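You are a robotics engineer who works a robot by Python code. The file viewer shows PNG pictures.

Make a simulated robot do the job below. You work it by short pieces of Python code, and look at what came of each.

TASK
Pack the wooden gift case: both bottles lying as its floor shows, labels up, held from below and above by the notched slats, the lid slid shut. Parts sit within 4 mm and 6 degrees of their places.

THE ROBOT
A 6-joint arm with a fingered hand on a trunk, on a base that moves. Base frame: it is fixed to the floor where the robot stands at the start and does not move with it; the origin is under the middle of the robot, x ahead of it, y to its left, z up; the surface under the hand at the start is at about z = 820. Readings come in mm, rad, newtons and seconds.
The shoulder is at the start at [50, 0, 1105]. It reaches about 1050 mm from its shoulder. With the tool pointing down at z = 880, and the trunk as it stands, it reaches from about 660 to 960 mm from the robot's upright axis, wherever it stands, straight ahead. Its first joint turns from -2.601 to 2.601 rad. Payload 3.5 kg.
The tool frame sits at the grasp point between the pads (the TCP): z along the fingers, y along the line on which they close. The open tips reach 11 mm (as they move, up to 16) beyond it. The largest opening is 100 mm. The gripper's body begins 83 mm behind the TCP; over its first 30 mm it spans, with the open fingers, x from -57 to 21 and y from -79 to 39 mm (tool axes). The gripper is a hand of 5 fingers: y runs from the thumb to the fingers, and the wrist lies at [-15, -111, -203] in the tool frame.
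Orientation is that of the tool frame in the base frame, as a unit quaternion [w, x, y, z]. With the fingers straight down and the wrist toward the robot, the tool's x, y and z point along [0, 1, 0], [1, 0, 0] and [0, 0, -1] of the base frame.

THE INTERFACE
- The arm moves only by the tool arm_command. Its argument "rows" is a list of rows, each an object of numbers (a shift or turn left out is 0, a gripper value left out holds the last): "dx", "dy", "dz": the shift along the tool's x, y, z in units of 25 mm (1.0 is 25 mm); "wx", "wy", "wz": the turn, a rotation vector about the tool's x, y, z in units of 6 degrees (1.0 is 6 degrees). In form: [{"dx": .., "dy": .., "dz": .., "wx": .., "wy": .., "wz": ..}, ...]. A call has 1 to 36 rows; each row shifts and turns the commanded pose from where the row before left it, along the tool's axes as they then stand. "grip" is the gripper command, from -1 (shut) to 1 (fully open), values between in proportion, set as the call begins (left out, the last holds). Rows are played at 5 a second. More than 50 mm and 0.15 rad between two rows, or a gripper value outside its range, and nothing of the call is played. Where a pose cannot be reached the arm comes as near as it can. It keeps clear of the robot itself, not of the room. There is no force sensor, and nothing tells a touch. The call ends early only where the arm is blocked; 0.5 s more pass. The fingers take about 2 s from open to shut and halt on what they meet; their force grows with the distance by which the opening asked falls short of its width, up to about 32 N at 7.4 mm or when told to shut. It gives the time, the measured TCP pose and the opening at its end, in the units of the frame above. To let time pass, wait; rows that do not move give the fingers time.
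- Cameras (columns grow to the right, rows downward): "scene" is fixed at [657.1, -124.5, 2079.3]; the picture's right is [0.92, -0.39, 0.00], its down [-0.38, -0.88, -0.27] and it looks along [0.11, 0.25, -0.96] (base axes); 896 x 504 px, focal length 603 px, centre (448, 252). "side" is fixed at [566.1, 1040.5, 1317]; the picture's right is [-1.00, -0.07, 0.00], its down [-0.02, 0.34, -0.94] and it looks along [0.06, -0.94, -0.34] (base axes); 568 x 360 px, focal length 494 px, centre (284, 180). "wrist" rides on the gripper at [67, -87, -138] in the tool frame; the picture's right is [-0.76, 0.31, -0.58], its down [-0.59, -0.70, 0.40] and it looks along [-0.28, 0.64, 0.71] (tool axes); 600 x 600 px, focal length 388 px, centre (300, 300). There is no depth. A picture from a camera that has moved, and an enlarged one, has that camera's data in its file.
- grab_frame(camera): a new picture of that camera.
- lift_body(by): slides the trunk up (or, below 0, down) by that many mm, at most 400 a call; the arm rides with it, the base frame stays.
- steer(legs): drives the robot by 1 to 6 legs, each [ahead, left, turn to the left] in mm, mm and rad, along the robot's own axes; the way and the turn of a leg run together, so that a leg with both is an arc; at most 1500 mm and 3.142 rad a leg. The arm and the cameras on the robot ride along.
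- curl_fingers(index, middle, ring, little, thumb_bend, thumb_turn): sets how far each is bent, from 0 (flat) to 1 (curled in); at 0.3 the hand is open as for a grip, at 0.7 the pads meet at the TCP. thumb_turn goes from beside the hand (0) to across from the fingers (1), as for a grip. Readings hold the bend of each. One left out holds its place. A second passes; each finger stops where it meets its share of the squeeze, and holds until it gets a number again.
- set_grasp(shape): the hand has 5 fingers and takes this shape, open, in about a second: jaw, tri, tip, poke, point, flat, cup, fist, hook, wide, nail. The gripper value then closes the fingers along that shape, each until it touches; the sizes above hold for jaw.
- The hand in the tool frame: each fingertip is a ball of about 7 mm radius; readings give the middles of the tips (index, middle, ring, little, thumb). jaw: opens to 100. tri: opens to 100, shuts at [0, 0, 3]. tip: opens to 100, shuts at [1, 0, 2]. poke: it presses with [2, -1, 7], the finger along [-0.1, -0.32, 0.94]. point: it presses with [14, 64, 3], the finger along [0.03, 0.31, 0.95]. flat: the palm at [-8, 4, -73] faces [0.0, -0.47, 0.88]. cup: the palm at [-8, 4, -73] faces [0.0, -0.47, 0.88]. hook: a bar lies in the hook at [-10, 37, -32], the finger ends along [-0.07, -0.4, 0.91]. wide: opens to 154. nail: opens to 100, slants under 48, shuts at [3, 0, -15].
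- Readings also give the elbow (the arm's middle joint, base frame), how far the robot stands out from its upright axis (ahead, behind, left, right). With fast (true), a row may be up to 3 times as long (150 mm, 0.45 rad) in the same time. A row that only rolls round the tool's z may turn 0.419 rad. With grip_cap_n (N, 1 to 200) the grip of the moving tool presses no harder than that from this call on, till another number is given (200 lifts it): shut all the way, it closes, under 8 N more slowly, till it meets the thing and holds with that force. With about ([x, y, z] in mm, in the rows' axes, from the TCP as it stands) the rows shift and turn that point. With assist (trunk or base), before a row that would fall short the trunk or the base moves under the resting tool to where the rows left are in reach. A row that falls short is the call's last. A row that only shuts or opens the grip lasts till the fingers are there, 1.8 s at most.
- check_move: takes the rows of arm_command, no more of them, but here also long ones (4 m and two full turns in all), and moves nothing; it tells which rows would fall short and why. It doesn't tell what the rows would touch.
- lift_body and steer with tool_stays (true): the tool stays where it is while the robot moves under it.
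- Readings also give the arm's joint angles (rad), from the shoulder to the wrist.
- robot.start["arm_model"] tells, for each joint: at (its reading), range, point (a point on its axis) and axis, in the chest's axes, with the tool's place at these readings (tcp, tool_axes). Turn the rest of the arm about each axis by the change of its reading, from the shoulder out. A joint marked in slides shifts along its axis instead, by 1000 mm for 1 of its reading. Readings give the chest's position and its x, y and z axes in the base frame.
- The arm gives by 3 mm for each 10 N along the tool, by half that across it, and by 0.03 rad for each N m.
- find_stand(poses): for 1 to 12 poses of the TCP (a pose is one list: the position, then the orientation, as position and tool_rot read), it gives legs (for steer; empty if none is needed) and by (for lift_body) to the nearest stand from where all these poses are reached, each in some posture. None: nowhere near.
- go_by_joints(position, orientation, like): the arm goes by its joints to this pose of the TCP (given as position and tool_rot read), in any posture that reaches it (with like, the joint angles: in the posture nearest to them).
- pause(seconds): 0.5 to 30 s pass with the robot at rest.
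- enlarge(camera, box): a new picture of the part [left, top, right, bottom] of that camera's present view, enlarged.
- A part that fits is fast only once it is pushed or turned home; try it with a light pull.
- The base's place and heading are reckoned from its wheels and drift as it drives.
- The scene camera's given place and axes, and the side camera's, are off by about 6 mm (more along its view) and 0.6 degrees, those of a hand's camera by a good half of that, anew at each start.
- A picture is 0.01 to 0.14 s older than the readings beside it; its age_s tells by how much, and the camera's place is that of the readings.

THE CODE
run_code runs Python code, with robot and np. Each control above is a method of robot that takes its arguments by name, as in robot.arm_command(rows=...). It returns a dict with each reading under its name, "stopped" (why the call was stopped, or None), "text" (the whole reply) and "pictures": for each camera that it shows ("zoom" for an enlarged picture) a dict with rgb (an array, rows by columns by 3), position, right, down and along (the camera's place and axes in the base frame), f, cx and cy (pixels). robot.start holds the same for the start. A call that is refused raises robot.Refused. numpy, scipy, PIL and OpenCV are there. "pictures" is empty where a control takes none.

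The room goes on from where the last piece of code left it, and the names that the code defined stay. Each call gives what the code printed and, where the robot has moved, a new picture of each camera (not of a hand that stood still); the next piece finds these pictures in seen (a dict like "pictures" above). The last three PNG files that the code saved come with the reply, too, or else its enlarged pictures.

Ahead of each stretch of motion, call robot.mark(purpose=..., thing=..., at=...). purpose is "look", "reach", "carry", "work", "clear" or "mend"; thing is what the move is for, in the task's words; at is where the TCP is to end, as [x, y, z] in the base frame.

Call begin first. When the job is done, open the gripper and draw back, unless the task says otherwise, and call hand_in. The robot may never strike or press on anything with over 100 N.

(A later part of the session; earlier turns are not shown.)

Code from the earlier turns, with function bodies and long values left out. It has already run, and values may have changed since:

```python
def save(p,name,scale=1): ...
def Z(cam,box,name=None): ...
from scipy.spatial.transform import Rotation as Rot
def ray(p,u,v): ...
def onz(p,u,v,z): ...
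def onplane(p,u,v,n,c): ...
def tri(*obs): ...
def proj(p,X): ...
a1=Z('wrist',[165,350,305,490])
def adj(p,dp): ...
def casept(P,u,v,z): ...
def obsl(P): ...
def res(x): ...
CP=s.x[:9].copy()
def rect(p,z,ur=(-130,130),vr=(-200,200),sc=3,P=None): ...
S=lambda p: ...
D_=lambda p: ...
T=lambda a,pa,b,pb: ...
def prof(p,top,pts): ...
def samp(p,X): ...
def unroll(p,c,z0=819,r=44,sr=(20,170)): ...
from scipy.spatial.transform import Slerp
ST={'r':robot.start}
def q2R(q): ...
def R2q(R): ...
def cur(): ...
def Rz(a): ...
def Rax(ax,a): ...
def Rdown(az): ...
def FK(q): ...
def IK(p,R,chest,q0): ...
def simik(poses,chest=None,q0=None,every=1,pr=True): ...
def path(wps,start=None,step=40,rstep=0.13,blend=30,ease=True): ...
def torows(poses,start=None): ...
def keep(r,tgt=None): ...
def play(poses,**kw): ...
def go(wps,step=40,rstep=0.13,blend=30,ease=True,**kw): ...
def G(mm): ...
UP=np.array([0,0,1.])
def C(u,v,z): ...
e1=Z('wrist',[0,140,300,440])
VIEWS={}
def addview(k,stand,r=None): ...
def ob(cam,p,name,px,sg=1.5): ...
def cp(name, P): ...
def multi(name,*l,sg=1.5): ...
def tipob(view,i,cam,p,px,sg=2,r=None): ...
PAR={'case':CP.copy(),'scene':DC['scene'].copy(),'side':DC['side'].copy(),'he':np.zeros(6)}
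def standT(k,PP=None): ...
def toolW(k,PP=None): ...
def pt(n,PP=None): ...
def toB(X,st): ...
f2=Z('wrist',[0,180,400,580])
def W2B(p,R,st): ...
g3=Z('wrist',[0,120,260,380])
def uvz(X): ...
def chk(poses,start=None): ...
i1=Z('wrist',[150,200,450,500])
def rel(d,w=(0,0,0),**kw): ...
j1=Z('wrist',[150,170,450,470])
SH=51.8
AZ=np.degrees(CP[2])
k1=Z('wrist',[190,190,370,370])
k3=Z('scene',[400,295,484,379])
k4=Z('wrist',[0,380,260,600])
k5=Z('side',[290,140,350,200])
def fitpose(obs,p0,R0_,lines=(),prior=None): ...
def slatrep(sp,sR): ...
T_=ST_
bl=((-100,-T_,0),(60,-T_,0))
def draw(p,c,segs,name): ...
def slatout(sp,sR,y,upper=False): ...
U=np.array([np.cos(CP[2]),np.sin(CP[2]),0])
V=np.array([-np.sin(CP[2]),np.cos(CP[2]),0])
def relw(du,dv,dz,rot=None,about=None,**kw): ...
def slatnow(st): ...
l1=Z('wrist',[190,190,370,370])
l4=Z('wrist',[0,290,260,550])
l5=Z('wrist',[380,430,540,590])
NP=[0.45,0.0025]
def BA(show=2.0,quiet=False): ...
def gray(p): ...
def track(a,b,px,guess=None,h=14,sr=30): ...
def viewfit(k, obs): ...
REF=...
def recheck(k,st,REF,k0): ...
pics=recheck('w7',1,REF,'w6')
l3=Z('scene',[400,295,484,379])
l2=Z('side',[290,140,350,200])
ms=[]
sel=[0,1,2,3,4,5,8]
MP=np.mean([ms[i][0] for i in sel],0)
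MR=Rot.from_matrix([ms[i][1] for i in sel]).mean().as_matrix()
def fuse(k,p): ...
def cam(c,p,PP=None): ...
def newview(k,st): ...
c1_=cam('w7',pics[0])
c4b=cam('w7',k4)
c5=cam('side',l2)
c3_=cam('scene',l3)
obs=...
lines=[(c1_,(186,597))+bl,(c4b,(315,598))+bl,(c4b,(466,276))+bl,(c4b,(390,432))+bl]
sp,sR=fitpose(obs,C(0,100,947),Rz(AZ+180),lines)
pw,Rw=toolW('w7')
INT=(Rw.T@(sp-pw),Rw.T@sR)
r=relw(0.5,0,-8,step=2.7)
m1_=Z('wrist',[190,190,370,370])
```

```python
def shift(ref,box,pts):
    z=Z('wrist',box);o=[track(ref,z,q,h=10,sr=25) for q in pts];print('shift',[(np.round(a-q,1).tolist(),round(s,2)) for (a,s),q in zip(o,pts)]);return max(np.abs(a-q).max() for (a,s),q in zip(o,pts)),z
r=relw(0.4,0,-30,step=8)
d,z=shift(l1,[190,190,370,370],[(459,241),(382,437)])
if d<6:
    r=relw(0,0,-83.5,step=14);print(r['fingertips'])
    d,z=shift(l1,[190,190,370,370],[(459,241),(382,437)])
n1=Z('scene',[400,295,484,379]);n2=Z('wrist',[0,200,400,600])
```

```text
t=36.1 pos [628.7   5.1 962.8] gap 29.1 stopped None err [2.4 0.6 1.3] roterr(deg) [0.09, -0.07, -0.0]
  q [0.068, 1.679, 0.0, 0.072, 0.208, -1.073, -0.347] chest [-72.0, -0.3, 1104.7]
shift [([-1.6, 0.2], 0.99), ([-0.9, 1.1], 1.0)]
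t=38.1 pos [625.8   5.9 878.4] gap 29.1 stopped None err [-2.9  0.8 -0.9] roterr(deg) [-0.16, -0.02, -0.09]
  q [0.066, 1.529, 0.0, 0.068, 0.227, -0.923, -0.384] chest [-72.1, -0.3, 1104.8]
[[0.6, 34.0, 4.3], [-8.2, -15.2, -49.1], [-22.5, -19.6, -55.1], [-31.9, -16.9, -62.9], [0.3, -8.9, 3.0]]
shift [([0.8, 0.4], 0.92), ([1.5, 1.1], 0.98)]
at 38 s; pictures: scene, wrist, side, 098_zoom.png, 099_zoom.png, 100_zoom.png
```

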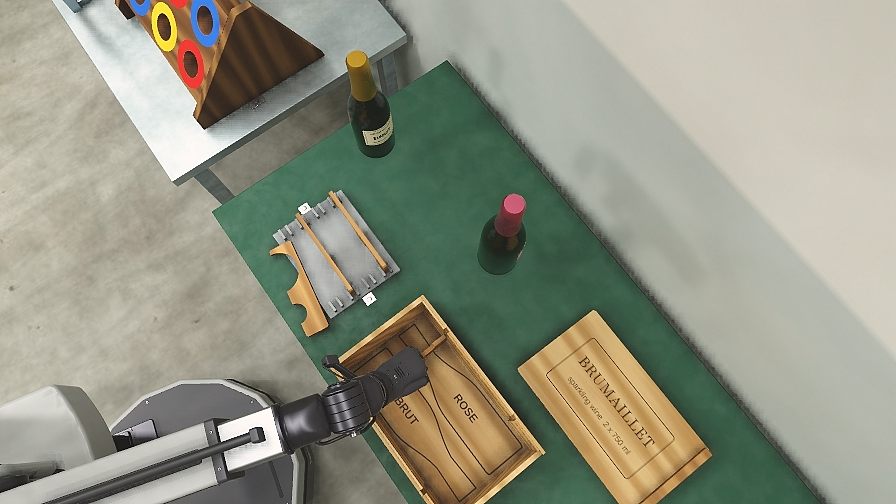

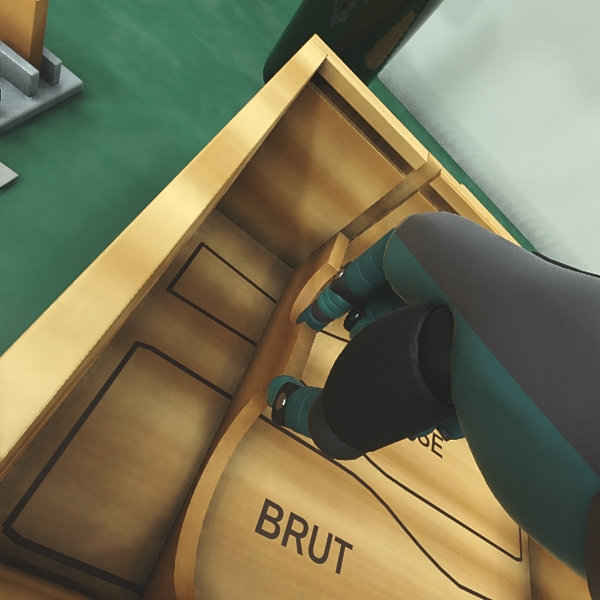

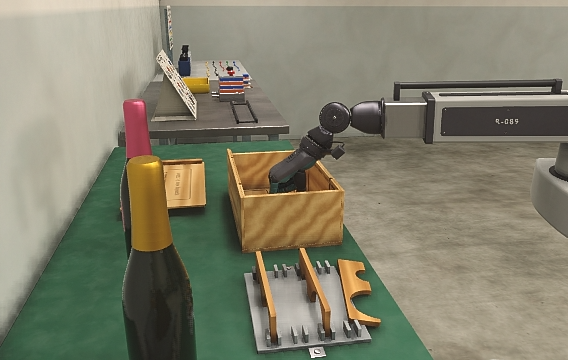

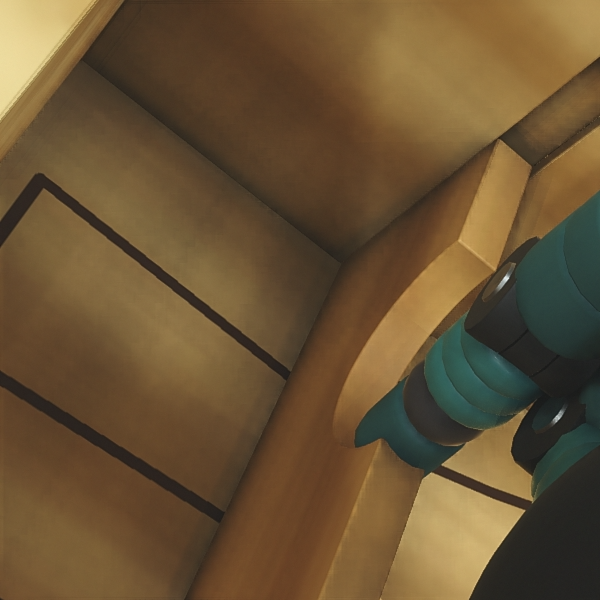

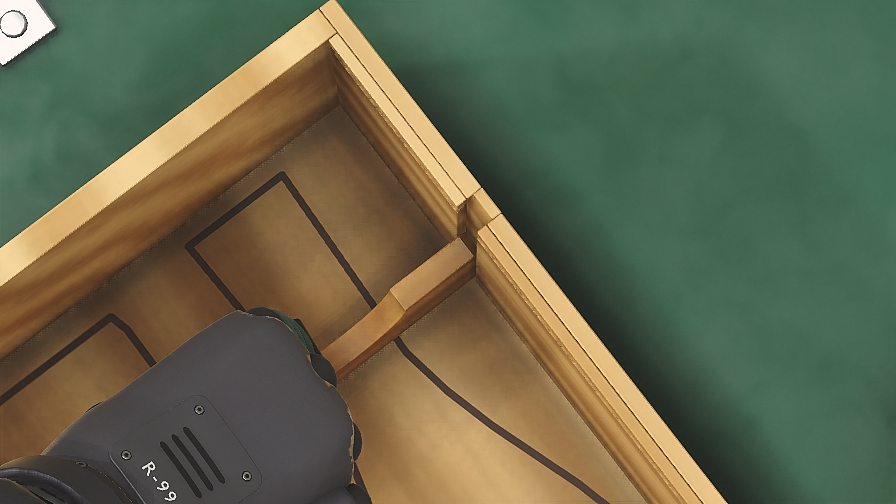

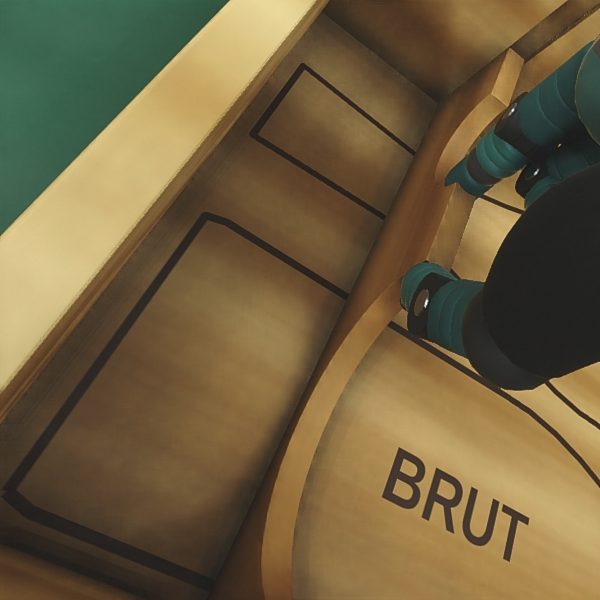

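```python
p,R=cur()
robot.mark(purpose='clear',thing='second lower slat',at=(p+[0,0,115]).tolist())
r=keep(robot.arm_command(rows=[{}],grip=G(62)));print(r['fingertips'])
r=relw(0,0,115,step=35)
Pf=np.array([PAR['p'+n] for n in('fa','fb','fc','fd','fe','ff')]);c0=Pf.mean(0)
nrm=np.linalg.svd(Pf-c0)[2][2];nrm*=np.sign(nrm[2])
ex=PAR['pfe']-PAR['pff'];ex-=nrm*(ex@nrm);ex/=np.linalg.norm(ex);ez=np.cross(nrm,ex)
post=(PAR['pfa']+PAR['pfb'])/2
gp=post-5.5*ez-4.1*nrm;print('grip pt',gp,uvz(gp),'table',CP[8])
hy=ex*[1,1,0];hy/=np.linalg.norm(hy);hh=np.cross(hy,UP)
a=np.radians(66);tz=np.sin(a)*hh-np.cos(a)*UP;Rp=np.array([np.cross(hy,tz),hy,tz]).T
print(np.round(Rp,2).tolist(),np.degrees(np.arccos(tz@-ez)))
ch=np.array(ST['r']['chest position'])+[-64,-150,0]
p,R=cur()
pre=(gp+[0,0,30],Rp)
Rins=Rax(U,31)@Rdown(AZ);print(Rins[:,2]@V)
pp=path([(gp+[-10,-20,120],Rp),pre,(gp,Rp),(gp+[0,0,80],Rp),(C(0,200,1050),Rins),(C(0,-100,1005),Rins),(C(0,-100,930),Rins),(C(0,-100,880),Rdown(AZ))])
Q=simik(pp,ch,every=3)
def camang(q,R,p,ch):
    w=p+R@[-15,-111,-203];b=np.array(ch)+[50,0,0]-w;c=R@[82,24,65];return np.degrees(np.arccos(b@c/np.linalg.norm(b)/np.linalg.norm(c)))
print([int(camang(q,R_,p_,ch)) for q,(p_,R_) in zip(Q,pp)])
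```

```text
t=39.8 pos [625.6   6.1 878. ] gap 75.7 stopped None
  q [0.066, 1.529, 0.0, 0.068, 0.227, -0.923, -0.384] chest [-72.1, -0.3, 1104.7]
[[0.0, 44.8, 1.9], [-7.2, -11.1, -32.5], [-24.2, -16.0, -41.9], [-32.5, -15.9, -50.5], [0.8, -38.8, 2.8]]
t=41.3 pos [627.8   5.6 992.3] gap 63.4 stopped None err [ 2.2 -0.5 -0.7] roterr(deg) [0.0, -0.0, 0.0]
  q [0.065, 1.737, 0.0, 0.075, 0.199, -1.127, -0.332] chest [-72.1, -0.3, 1104.7]
grip pt [466.  240.1 826.3] [-99.8 368.8 826.3] table 820.3759834154672
[[-0.41, -0.06, 0.91], [-0.02, 1.0, 0.05], [-0.91, 0.0, -0.41]] 31.096718659983786
0.5150380749100542
0 [621.  14. 991.] [-0.21  1.71  0.14  0.02 -1.04 -0.09] 
3 [583.  61. 980.] [-0.31  1.67  0.08 -0.03 -0.83 -0.33] 
6 [545. 108. 970.] [-0.41  1.61  0.03 -0.04 -0.61 -0.61] 
9 [507. 156. 960.] [-0.5   1.53 -0.01  0.05 -0.4  -0.99] BAD [3]
10 [495. 172. 957.] [-0.52  1.51 -0.01  0.13 -0.35 -1.16] BAD [3]
11 [482. 187. 953.] [-0.55  1.48 -0.02  0.25 -0.3  -1.38] BAD [3]
12 [469. 203. 950.] [-0.57  1.46 -0.03  0.42 -0.26 -1.65] BAD [3]
13 [460. 218. 941.] [-0.59  1.42 -0.03  0.61 -0.23 -1.94] BAD [3]
14 [460. 228. 910.] [-0.6   1.36 -0.02  0.84 -0.18 -2.19] BAD [3]
15 [464. 236. 872.] [-0.61  1.28  0.    1.22 -0.13 -2.57] 
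16 [466. 240. 842.] [-0.62  1.23  0.01  1.66 -0.12 -3.01] BAD [6]
18 [467. 239. 895.] [-0.62  1.33 -0.    0.89 -0.15 -2.22] BAD [3]
19 [473. 233. 913.] [-0.6   1.38 -0.    0.62 -0.2  -1.87] BAD [3]
21 [490. 216. 931.] [-0.56  1.46  0.01  0.39 -0.31 -1.41] 
24 [516. 190. 958.] [-0.48  1.56  0.03  0.32 -0.51 -0.98] 
27 [542. 164. 985.] [-0.39  1.64  0.06  0.34 -0.7  -0.66] 
30 [ 568.  138. 1012.] [-0.3   1.7   0.1   0.41 -0.89 -0.37] 
33 [ 594.  112. 1039.] [-0.21  1.74  0.14  0.49 -1.05 -0.09] 
36 [ 622.   36. 1040.] [-0.07  1.73  0.16  0.59 -1.16 -0.08] 
39 [ 651.  -78. 1022.] [ 0.1   1.7   0.19  0.68 -1.23 -0.25] 
42 [ 678. -183.  997.] [ 0.25  1.65  0.23  0.74 -1.29 -0.39] 
45 [ 680. -189.  916.] [ 0.22  1.56  0.22  0.64 -1.16 -0.48] 
48 [ 680. -189.  884.] [ 0.13  1.54  0.19  0.32 -0.97 -0.47] 
49 [ 680. -189.  880.] [ 0.12  1.54  0.19  0.27 -0.94 -0.47] 
[95, 95, 95, 96, 97, 98, 99, 101, 103, 106, 108, 111, 113, 116, 121, 125, 128, 126, 122, 118, 114, 110, 106, 103, 100, 97, 95, 94, 93, 92, 92, 92, 93, 95, 96, 94, 91, 88, 84, 81, 78, 76, 73, 73, 74, 76, 79, 83, 85, 87]
at 41 s; pictures: scene, wrist, side
```

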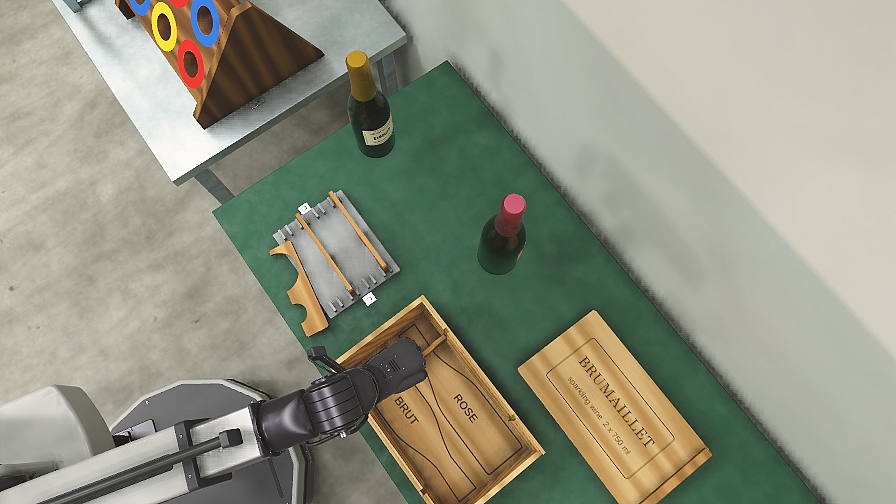

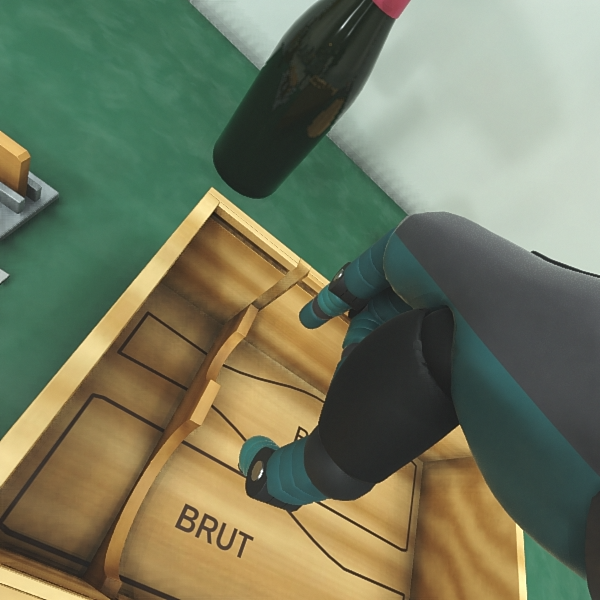

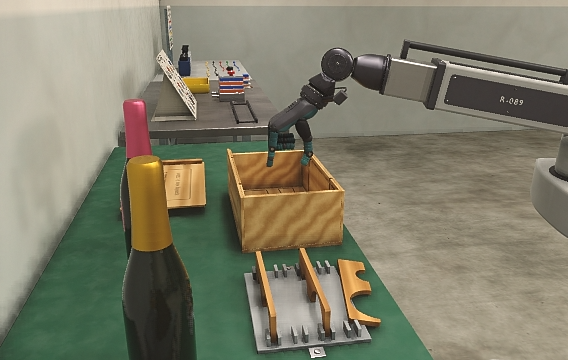

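```python
WT=np.array([-15,-111,-203.]);AX=np.array([0,0.6014,0.7989])
def margins(poses,ch):
    sh=np.array(ch)+[50.6,0,0];o=[]
    for p,R in poses:
        w=p+R@WT;d=w-sh;r_=np.linalg.norm(d);d/=r_;c=R@[82,24,65]
        o.append((r_,np.degrees(np.arccos(d@(R@AX))),np.degrees(np.arccos(-d@c/np.linalg.norm(c))),np.degrees(np.arcsin(d[2]))))
    return np.array(o)
p,R=cur()
mid=(gp+[30,-20,110],Slerp([0,1],Rot.from_matrix([R,Rp]))(0.7).as_matrix())
pp=path([mid,(gp+[0,0,30],Rp),(gp,Rp),(gp+[0,0,25],Rp),(gp+[60,0,110],Rax(hy,60)@Rp),(C(0,200,1030),Rins),(C(0,-100,1005),Rins),(C(0,-100,930),Rins),(C(0,-100,880),Rdown(AZ))],blend=0,ease=False)
ch0=np.array(ST['r']['chest position'])
for dz in(0,110):
  for dx in range(-180,1,20):
    for dy in range(-200,41,40):
        m=margins(pp,ch0+[dx,dy,dz])
        if m[:,0].min()>490 and m[:,0].max()<800: print(dx,dy,dz,m.min(0),m.max(0))
```

```text
-160 -200 0 [591.9   8.6  53.7 -17. ] [796.3  74.5 125.8   7. ]
-140 -200 0 [575.9   7.4  54.1 -17.5] [776.6  74.2 126.4   7.2]
-140 -160 0 [554.5  10.3  52.4 -18.2] [784.3  75.8 126.7   7.3]
-140 -120 0 [535.3  12.5  50.7 -18.8] [793.9  77.5 127.    7.3]
-120 -200 0 [560.2   6.2  54.4 -18. ] [757.   73.9 126.9   7.4]
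-120 -160 0 [538.2   9.1  52.7 -18.7] [764.8  75.5 127.4   7.5]
-120 -120 0 [518.4  11.5  51.  -19.4] [774.7  77.2 127.7   7.5]
-120 -80 0 [500.6  14.3  49.2 -20.1] [786.5  79.  127.8   7.6]
-100 -200 0 [544.7   4.9  54.8 -18.5] [737.3  73.6 127.5   7.6]
-100 -160 0 [522.1   7.8  53.  -19.3] [745.4  75.2 128.1   7.7]
-100 -120 0 [501.6  10.4  51.2 -20.1] [755.6  77.  128.5   7.8]
-80 -200 0 [529.6   3.6  55.2 -19. ] [717.7  73.3 128.1   7.9]
-80 -160 0 [506.3   6.5  53.3 -19.9] [726.   74.9 128.8   8. ]
-60 -200 0 [514.8   2.3  55.6 -19.6] [698.2  72.9 128.7   8.1]
-60 -160 0 [490.8   5.   53.7 -20.5] [706.7  74.6 129.5   8.2]
-40 -200 0 [500.4   1.5  56.  -20.2] [678.6  72.6 129.4   8.4]
-140 -200 110 [606.5   2.6  60.8 -27.2] [781.3  67.4 136.   -1.6]
-140 -160 110 [585.5   3.6  59.4 -28.1] [788.8  68.9 136.6  -1.7]
-140 -120 110 [566.3   6.2  58.  -29. ] [798.1  70.5 137.1  -1.7]
-120 -200 110 [591.2   2.   61.3 -27.9] [761.8  66.9 136.8  -1.7]
-120 -160 110 [569.4   2.6  59.9 -28.9] [769.4  68.4 137.5  -1.7]
-120 -120 110 [549.6   5.1  58.4 -29.9] [779.1  70.  138.   -1.7]
-120 -80 110 [532.1   8.   57.  -30.8] [790.6  71.7 138.4  -1.7]
-100 -200 110 [576.1   2.2  61.8 -28.6] [742.3  66.4 137.6  -1.7]
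-100 -160 110 [553.6   1.6  60.3 -29.7] [750.2  67.9 138.4  -1.8]
-100 -120 110 [533.2   3.9  58.9 -30.8] [760.   69.6 139.1  -1.8]
-100 -80 110 [515.    6.9  57.4 -31.8] [771.9  71.7 139.5  -1.8]
-100 -40 110 [499.5   9.8  56.  -32.7] [785.5  73.7 139.6  -1.8]
-80 -200 110 [561.1   3.   62.3 -29.3] [722.9  65.9 138.4  -1.8]
-80 -160 110 [538.    1.4  60.8 -30.5] [731.   67.7 139.4  -1.8]
-80 -120 110 [517.    2.7  59.3 -31.7] [741.1  69.8 140.1  -1.8]
-80 -80 110 [498.3   5.7  57.8 -32.8] [753.2  72.  140.7  -1.8]
-60 -200 110 [546.4   4.2  62.9 -30.1] [703.5  65.6 139.2  -1.9]
-60 -160 110 [522.7   2.3  61.3 -31.4] [711.8  67.9 140.3  -1.9]
-60 -120 110 [501.    1.7  59.8 -32.7] [722.2  70.1 141.2  -1.9]
-40 -200 110 [532.1   4.7  63.5 -30.9] [684.1  65.8 140.1  -1.9]
-40 -160 110 [507.7   3.6  61.9 -32.3] [692.6  68.1 141.3  -1.9]
-20 -200 110 [517.4   3.2  64.1 -31.6] [664.8  65.9 140.9  -2. ]
-20 -160 110 [492.9   5.2  62.5 -33.2] [673.5  68.3 142.3  -2. ]
0 -200 110 [502.7   1.8  64.8 -32.5] [645.5  66.1 141.7  -2. ]
at 41 s; pictures: none, as the robot has not moved
```

```python
a=np.radians(64);tz=np.sin(a)*hh-np.cos(a)*UP;Rp=np.array([np.cross(hy,tz),hy,tz]).T
LEAN=np.degrees(np.arccos(tz@-ez));Rins=Rax(U,LEAN)@Rdown(AZ);print(LEAN)
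mid=(gp+[30,-20,110],Slerp([0,1],Rot.from_matrix([R,Rp]))(0.7).as_matrix())
pp=path([mid,(gp+[0,0,30],Rp),(gp,Rp),(gp+[0,0,25],Rp),(gp+[60,0,110],Rax(hy,60)@Rp),(C(0,200,1030),Rins),(C(0,-100,1005),Rins),(C(0,-100,930),Rins),(C(0,-100,880),Rdown(AZ))],blend=0,ease=False)
Q=simik(pp,ch0+[-135,-115,0],every=2)
```

```text
33.096693201066465
0 [614.  28. 986.] [-0.16  1.69  0.19  0.06 -0.99 -0.21] 
2 [586.  74. 975.] [-0.24  1.66  0.15  0.04 -0.85 -0.37] 
4 [558. 119. 963.] [-0.32  1.62  0.11  0.02 -0.7  -0.53] 
6 [530. 164. 951.] [-0.4   1.57  0.09  0.03 -0.56 -0.72] 
8 [502. 210. 939.] [-0.47  1.51  0.07  0.08 -0.42 -0.96] 
10 [485. 228. 906.] [-0.49  1.42  0.05  0.4  -0.29 -1.49] 
12 [470. 237. 867.] [-0.48  1.32  0.05  1.08 -0.26 -2.39] 
14 [466. 240. 852.] [-0.48  1.29  0.05  1.23 -0.28 -2.6 ] 
16 [481. 240. 873.] [-0.44  1.41  0.08  0.7  -0.54 -1.93] 
18 [496. 240. 893.] [-0.41  1.51  0.13  0.58 -0.84 -1.67] 
20 [510. 240. 914.] [-0.37  1.58  0.18  0.57 -1.12 -1.5 ] 
22 [525. 240. 935.] [-0.34  1.62  0.25  0.6  -1.37 -1.36] 
24 [538. 218. 951.] [-0.29  1.63  0.25  0.65 -1.35 -1.17] 
26 [552. 195. 967.] [-0.24  1.64  0.24  0.69 -1.3  -0.97] 
28 [565. 171. 983.] [-0.2   1.65  0.23  0.7  -1.25 -0.76] 
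30 [579. 147. 999.] [-0.16  1.66  0.23  0.69 -1.2  -0.54] 
32 [ 592.  124. 1015.] [-0.13  1.68  0.22  0.67 -1.15 -0.3 ] 
34 [ 606.   97. 1030.] [-0.1   1.7   0.21  0.62 -1.12 -0.07] 
36 [ 625.   21. 1023.] [ 0.01  1.68  0.23  0.68 -1.17 -0.17] 
38 [ 645.  -54. 1017.] [ 0.12  1.67  0.25  0.72 -1.23 -0.26] 
40 [ 664. -130. 1010.] [ 0.21  1.66  0.28  0.76 -1.28 -0.35] 
42 [ 680. -189.  988.] [ 0.28  1.63  0.31  0.78 -1.31 -0.42] 
44 [ 680. -189.  924.] [ 0.27  1.56  0.31  0.74 -1.23 -0.49] 
46 [ 680. -189.  902.] [ 0.22  1.56  0.28  0.53 -1.1  -0.52] 
48 [ 680. -189.  880.] [ 0.16  1.54  0.26  0.3  -0.96 -0.51]
at 41 s; pictures: none, as the robot has not moved
```

```python
tcpg=gp-3.4*tz-6*hy+[0,0,1.4]
robot.mark(purpose='mend',thing='fallen lower slat',at=tcpg.tolist())
r=keep(robot.steer(legs=[[-135,-115,0]],tool_stays=True));print(r['robot x, y, heading'])
PAR['st2']=PAR['st1'].copy()
pp=path([W2B(*mid,2),W2B(tcpg+[0,0,32],Rp,2)],step=35,rstep=0.11,blend=25)
t=chk(pp)
if 'every row' in t['text']:
    r=play(pp,grip=G(51));print(r['fingertips'],r['bend'])
    newview('w8',2)
```

```text
t=45.5 pos [622.4   5.  993.1] gap 63.4 stopped None
  q [-0.115, 1.703, 0.0, 0.211, 0.084, -1.068, -0.138] chest [-211.8, -117.0, 1104.1]
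[-210.7, -116.8, 0.0]
check: every row is in reach
fingertips at the last pose, as now bent (base frame): [[464.0, 271.0, 860.0], [438.0, 219.0, 883.0], [437.0, 214.0, 901.0], [434.0, 215.0, 913.0], [467.0, 194.0, 860.0]]
t=49.7 pos [460.5 233.1 861.4] gap 56.6 stopped None err [-1.9 -0.5  0.2] roterr(deg) [0.19, 0.09, 0.04]
  q [-0.464, 1.3, 0.0, 0.047, 1.229, -0.291, -2.602] chest [-212.5, -115.1, 1104.4]
[[-0.4, 34.0, 4.2], [-8.7, -10.6, -32.2], [-23.5, -17.4, -41.4], [-33.9, -16.2, -48.5], [-0.1, -32.9, 2.3]] [0.47, 0.91, 0.94, 0.96, 0.49, 1.0]
at 50 s; pictures: scene, wrist, side
```

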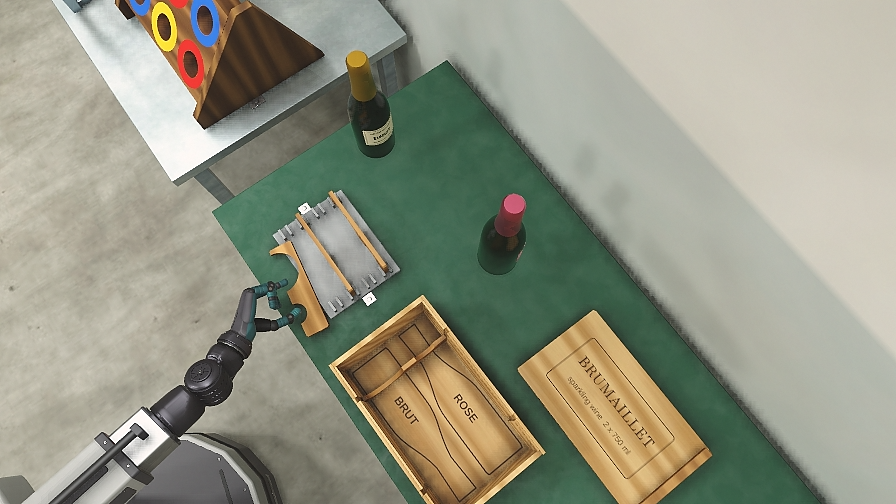

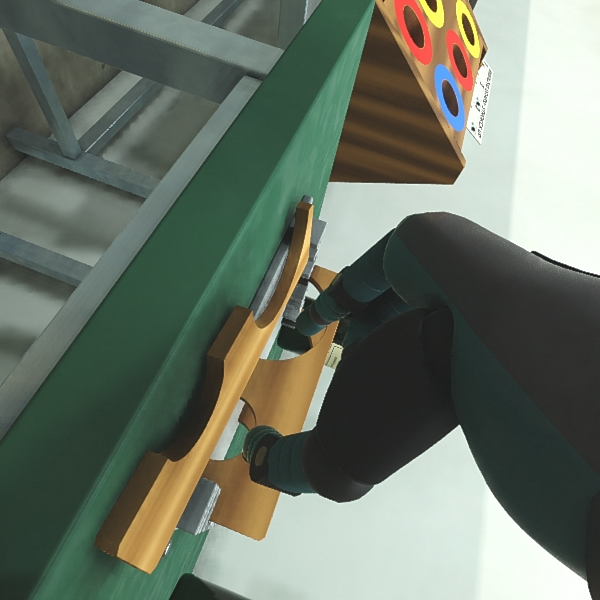

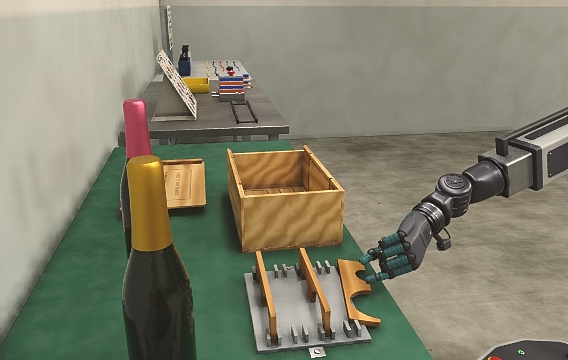

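```python
o1=Z('scene',[245,255,335,345]);o2=Z('side',[335,240,415,320]);o3=Z('wrist',[90,180,390,480])
```

```text
at 50 s; pictures: 110_zoom.png, 111_zoom.png, 112_zoom.png
```

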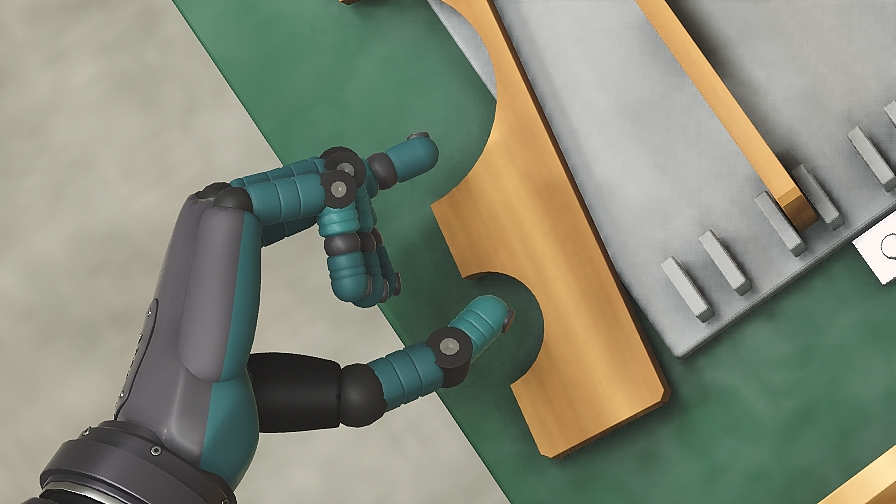

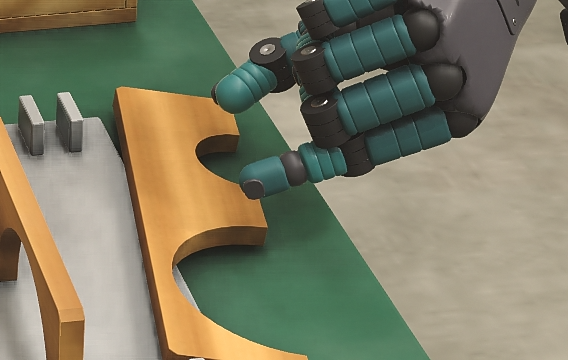

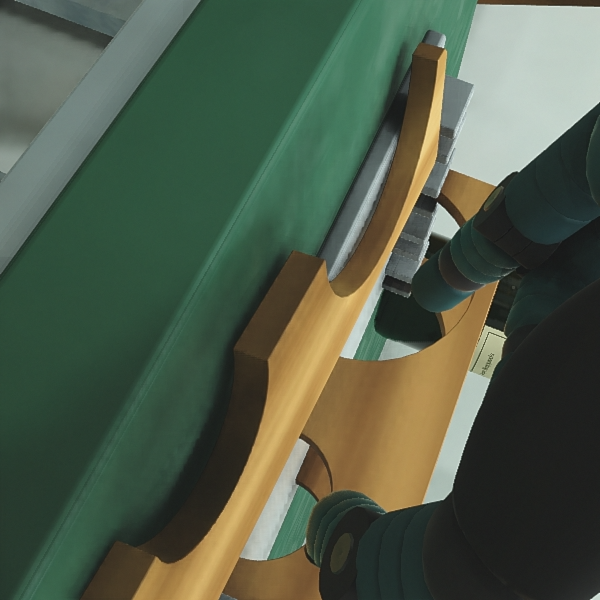

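```python
multi('fa',('scene',o1,(431,206)),('side',o2,(267,228)),('w8',o3,(325,260)))
multi('fb',('scene',o1,(464,279)),('w8',o3,(267,360)))
multi('fc',('scene',o1,(511,385)),('side',o2,(239,135)),('w8',o3,(156,557)))
multi('fd',('w8',o3,(438,60)),sg=3)
tipob('w8',0,'scene',o1,(420,155));tipob('w8',4,'scene',o1,(489,314));tipob('w8',0,'side',o2,(257,180));tipob('w8',4,'side',o2,(234,94));tipob('w8',0,'w8',o3,(433,288),3)
BA()
pw,Rw=toolW('w8');print(pw,PAR['nw8'])
tips=np.array(ST['r']['fingertips'])@Rw.T+pw
post=(PAR['pfa']+PAR['pfb'])/2;gp=post-5.5*ez-4.1*nrm
for i in(0,4): d=tips[i]-gp;print(i,'along',d@hy,'inward',d@hh,'above table',tips[i][2]-CP[8])
print(gp[2]-CP[8])
```

```text
big w3 C:1:L:1:H [-1.4 -3.3]
case [654.7142 -91.768    0.2517 109.6259 182.1074 946.6504  99.9574   5.1697 821.2322]
scene [ 3.5328  3.2711  3.3034  0.     -0.0059 -0.0017]
side [-0.4362 -2.8936  1.1804 -0.0047  0.0024 -0.0001]
he [ 2.2956 -1.4241 -4.7154  0.0036 -0.001   0.0018]
st1 [ 0.8887  0.0053 -0.0008]
st2 [4.7389 0.5019 0.0025]
rms 0.6751264621930119
[465.2 232.6 860.6] [ 0.1  0.  -0.6 -0.  -0.   0. ]
0 along 26.509121401685984 inward 2.1829737328560044 above table 37.943375664536006
4 along -40.39927385283857 inward 0.6309130157381536 above table 38.35295104794477
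5.926496649547744
at 50 s; pictures: none, as the robot has not moved
```

```python
p,R=cur()
r=go([(p+1.2*hy-1.0*hh-[0,0,30.3],R)],step=9)
newview('w9',2)
o4=Z('scene',[245,255,335,345]);o5=Z('side',[335,250,415,330]);o6=Z('wrist',[150,240,400,490])
print(r['fingertips'])
```

```text
t=50.9 pos [460.8 233.9 831. ] gap 56.6 stopped None err [ 1.4 -0.3 -0.1] roterr(deg) [-0.0, 0.0, 0.0]
  q [-0.466, 1.244, 0.0, 0.056, 1.412, -0.276, -2.791] chest [-212.5, -115.1, 1104.4]
[[-0.4, 34.0, 4.2], [-8.7, -10.6, -32.2], [-23.5, -17.4, -41.4], [-33.9, -16.2, -48.5], [-0.1, -32.9, 2.3]]
at 51 s; pictures: scene, wrist, side, 115_zoom.png, 116_zoom.png, 117_zoom.png
```

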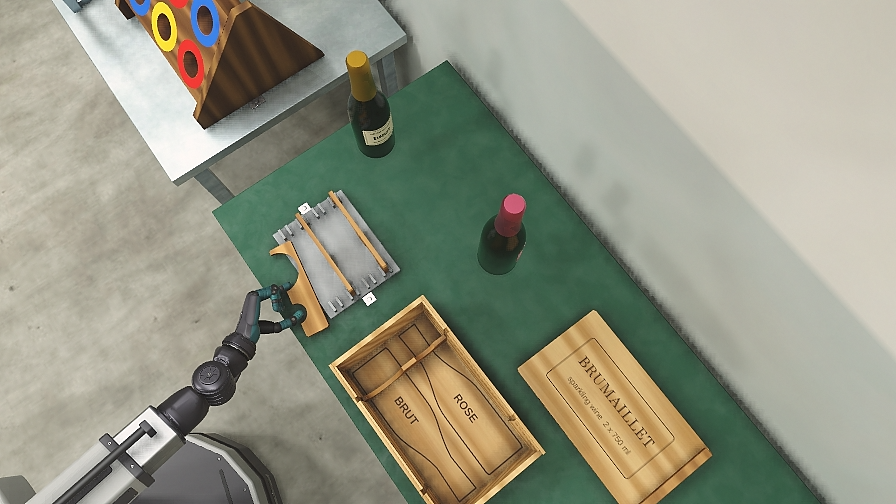

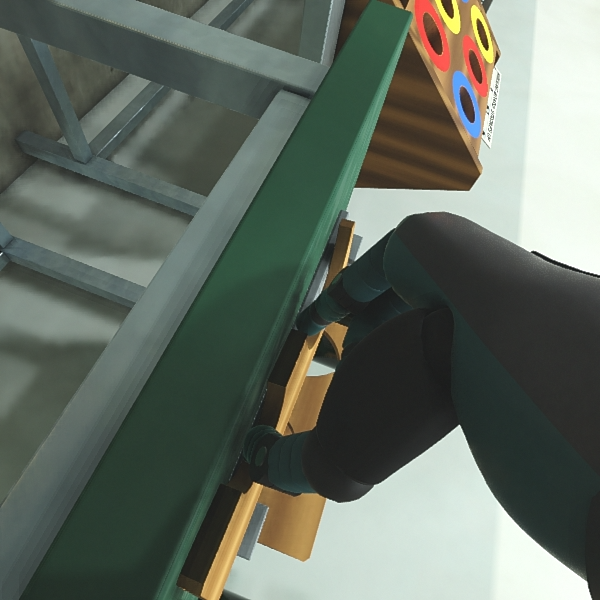

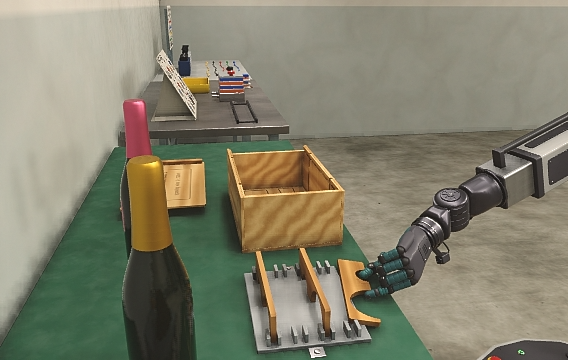

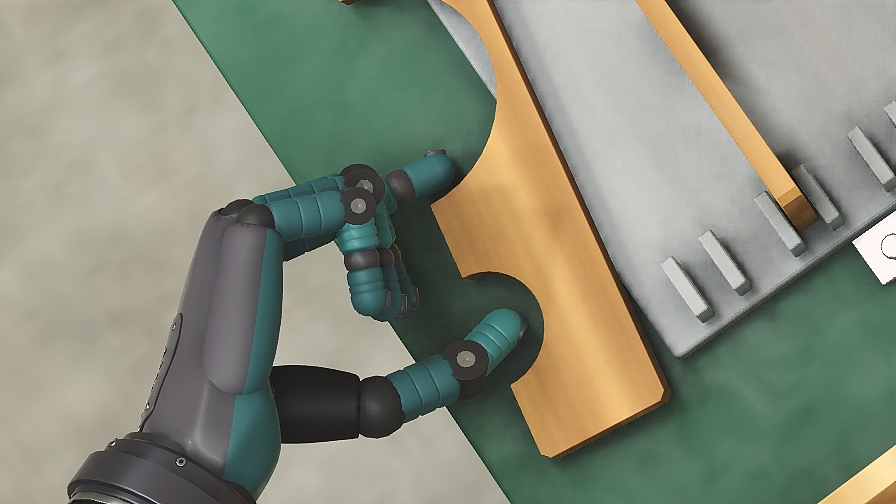

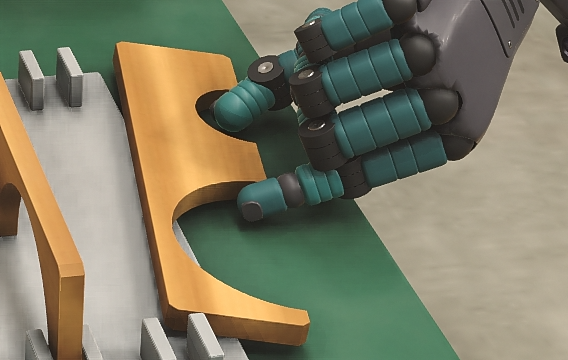

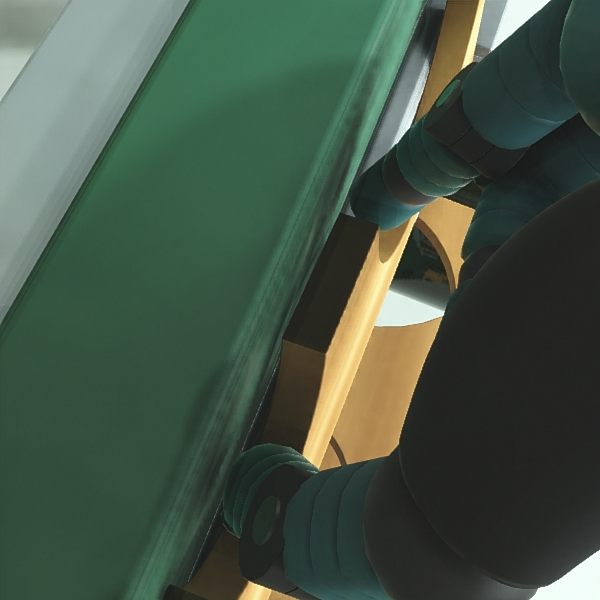

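```python
p,R=cur()
r=keep(robot.arm_command(rows=torows([(p-[0,0,0.9]-0.8*hh,R)]),grip=-1,grip_cap_n=7));print(r['fingertips'])
r=keep(robot.arm_command(rows=[{}]*6));print(r['fingertips'])
o4=Z('scene',[245,255,335,345]);o6=Z('wrist',[150,240,400,490])
if 22<r['finger_gap']<38:
    p,R=cur();r=go([(p+[0,0,12],R)],step=4,ease=False);print(r['fingertips'])
    o5=Z('side',[335,250,415,330]);o7=Z('wrist',[150,240,400,490])
```

```text
t=51.6 pos [460.2 233.2 829.9] gap 53.4 stopped None
  q [-0.466, 1.243, 0.0, 0.056, 1.419, -0.276, -2.798] chest [-212.5, -115.1, 1104.4]
[[0.9, 31.2, 4.9], [-8.7, -10.6, -32.2], [-23.5, -17.4, -41.4], [-33.9, -16.2, -48.5], [0.2, -29.9, 2.9]]
t=53.3 pos [459.7 233.7 829.1] gap 50.4 stopped None
  q [-0.468, 1.243, 0.0, 0.056, 1.419, -0.274, -2.798] chest [-212.5, -115.1, 1104.4]
[[-0.1, 30.7, 3.3], [-9.4, -12.9, -34.0], [-24.6, -17.0, -42.8], [-32.7, -16.0, -50.3], [-0.4, -26.1, 2.4]]
at 54 s; pictures: scene, wrist, side, 121_zoom.png, 122_zoom.png
```

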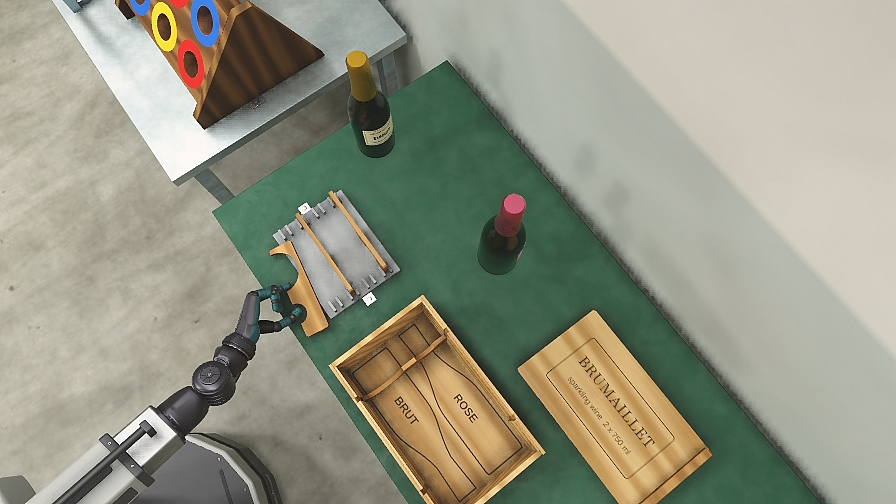

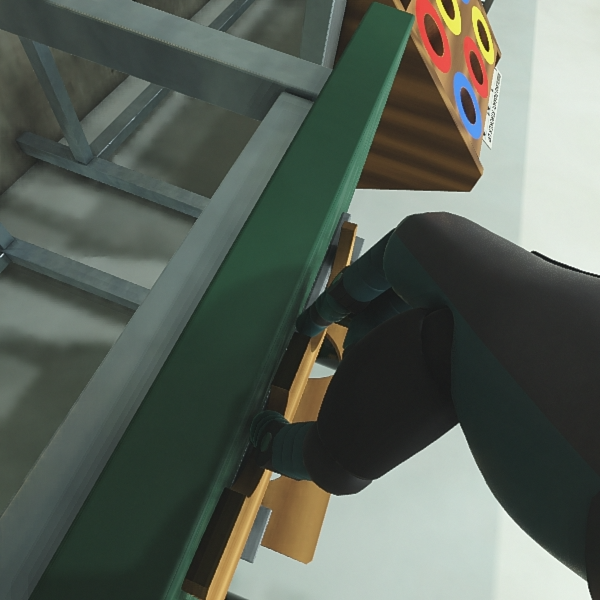

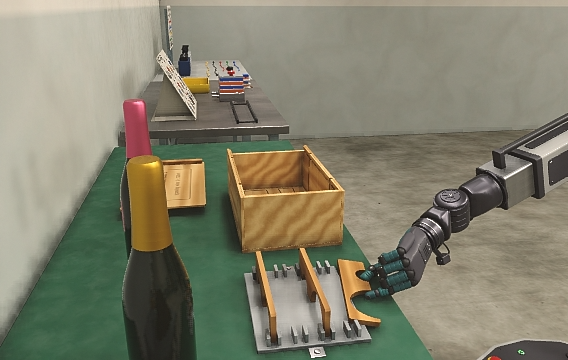

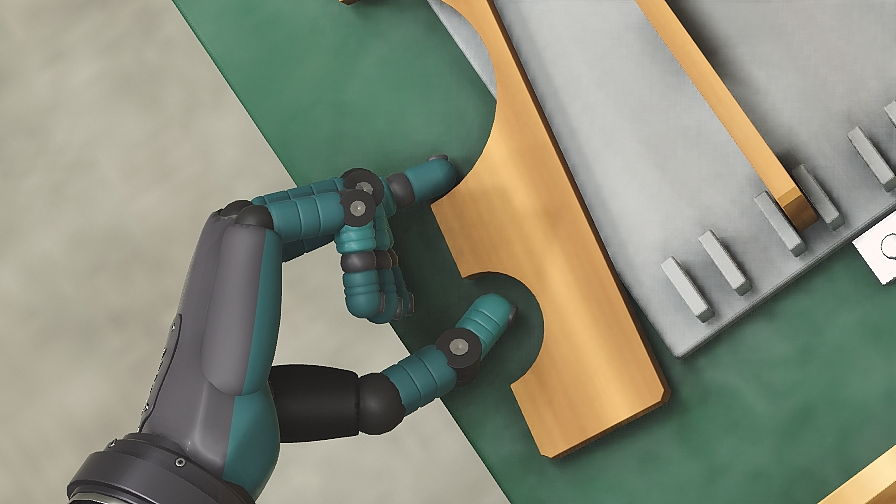

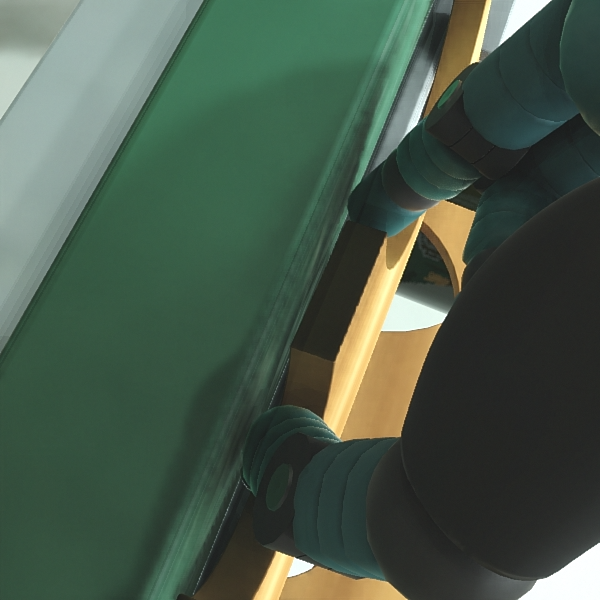

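```python
r=keep(robot.pause(seconds=1.2));print(r['fingertips'],r['bend'])
o4=Z('scene',[245,255,335,345]);o6=Z('wrist',[150,240,400,490])
```

```text
t=55.6 pos [459.7 233.6 829.1] gap 30.6 stopped None
  q [-0.468, 1.241, 0.0, 0.056, 1.419, -0.274, -2.798] chest [-212.5, -115.1, 1104.4]
[[0.0, 30.1, 4.3], [-8.3, -15.6, -43.3], [-22.7, -18.8, -50.7], [-32.0, -17.0, -59.7], [-0.4, -13.4, 1.9]] [0.51, 0.98, 0.99, 1.0, 0.64, 1.0]
at 56 s; pictures: scene, wrist, side, 125_zoom.png, 126_zoom.png
```

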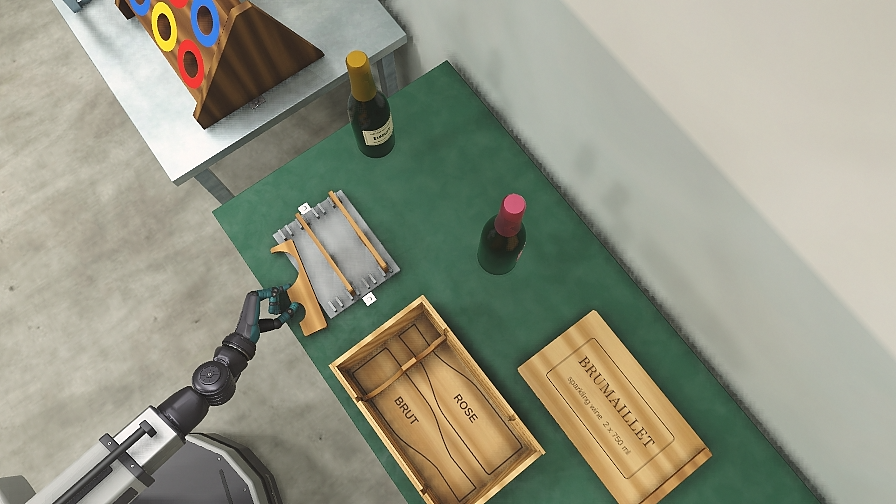

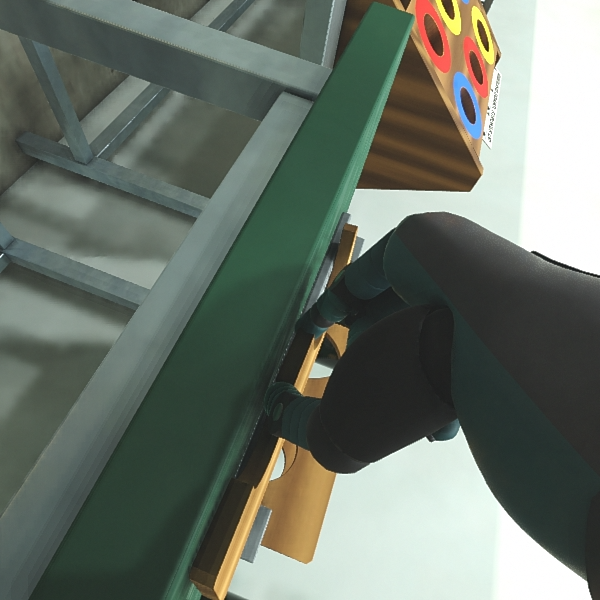

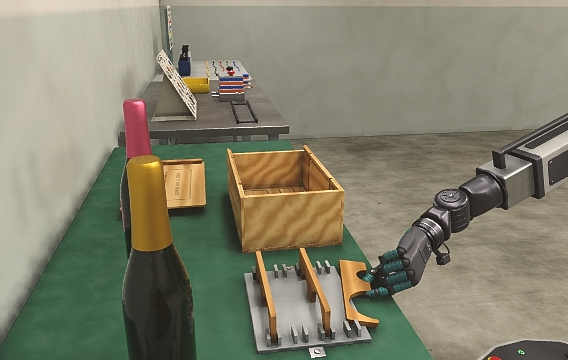

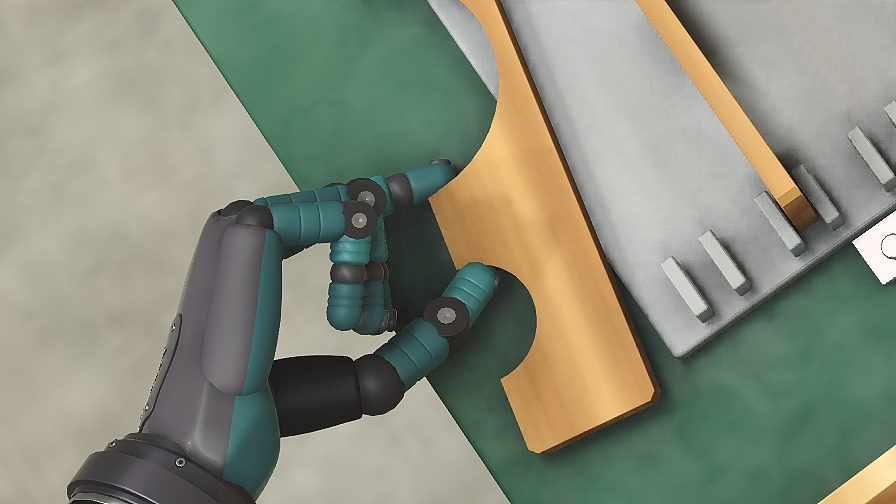

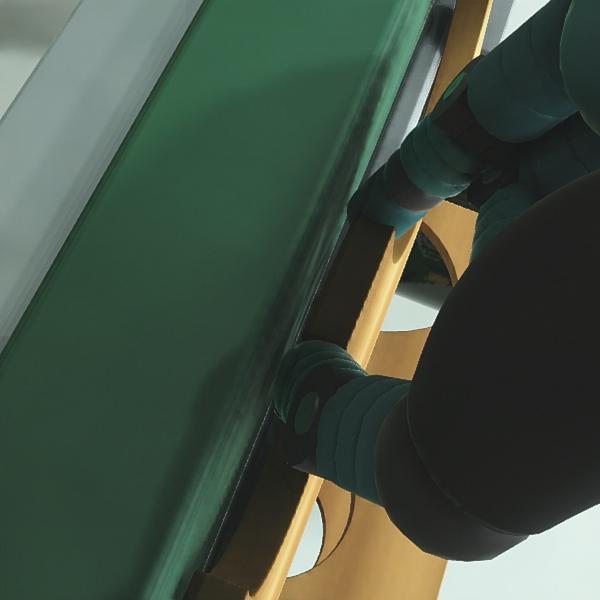

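```python
p,R=cur();r=go([(p+[0,0,12],R),(p+[0,0,26]+4*hh,R)],step=6,blend=3);print(r['fingertips'])
o5=Z('side',[335,240,415,320]);o7=Z('wrist',[150,200,450,500])
```

```text
t=57.2 pos [463.6 234.7 856. ] gap 35.8 stopped None err [-0.1  0.9  0.9] roterr(deg) [-0.0, 0.0, 0.0]
  q [-0.463, 1.292, 0.0, 0.051, 1.25, -0.29, -2.623] chest [-212.5, -115.1, 1104.4]
[[0.0, 30.1, 4.3], [-8.6, -15.1, -48.9], [-23.2, -19.1, -55.0], [-30.8, -16.7, -63.9], [0.3, -11.4, 1.9]]
at 57 s; pictures: scene, wrist, side, 129_zoom.png, 130_zoom.png
```

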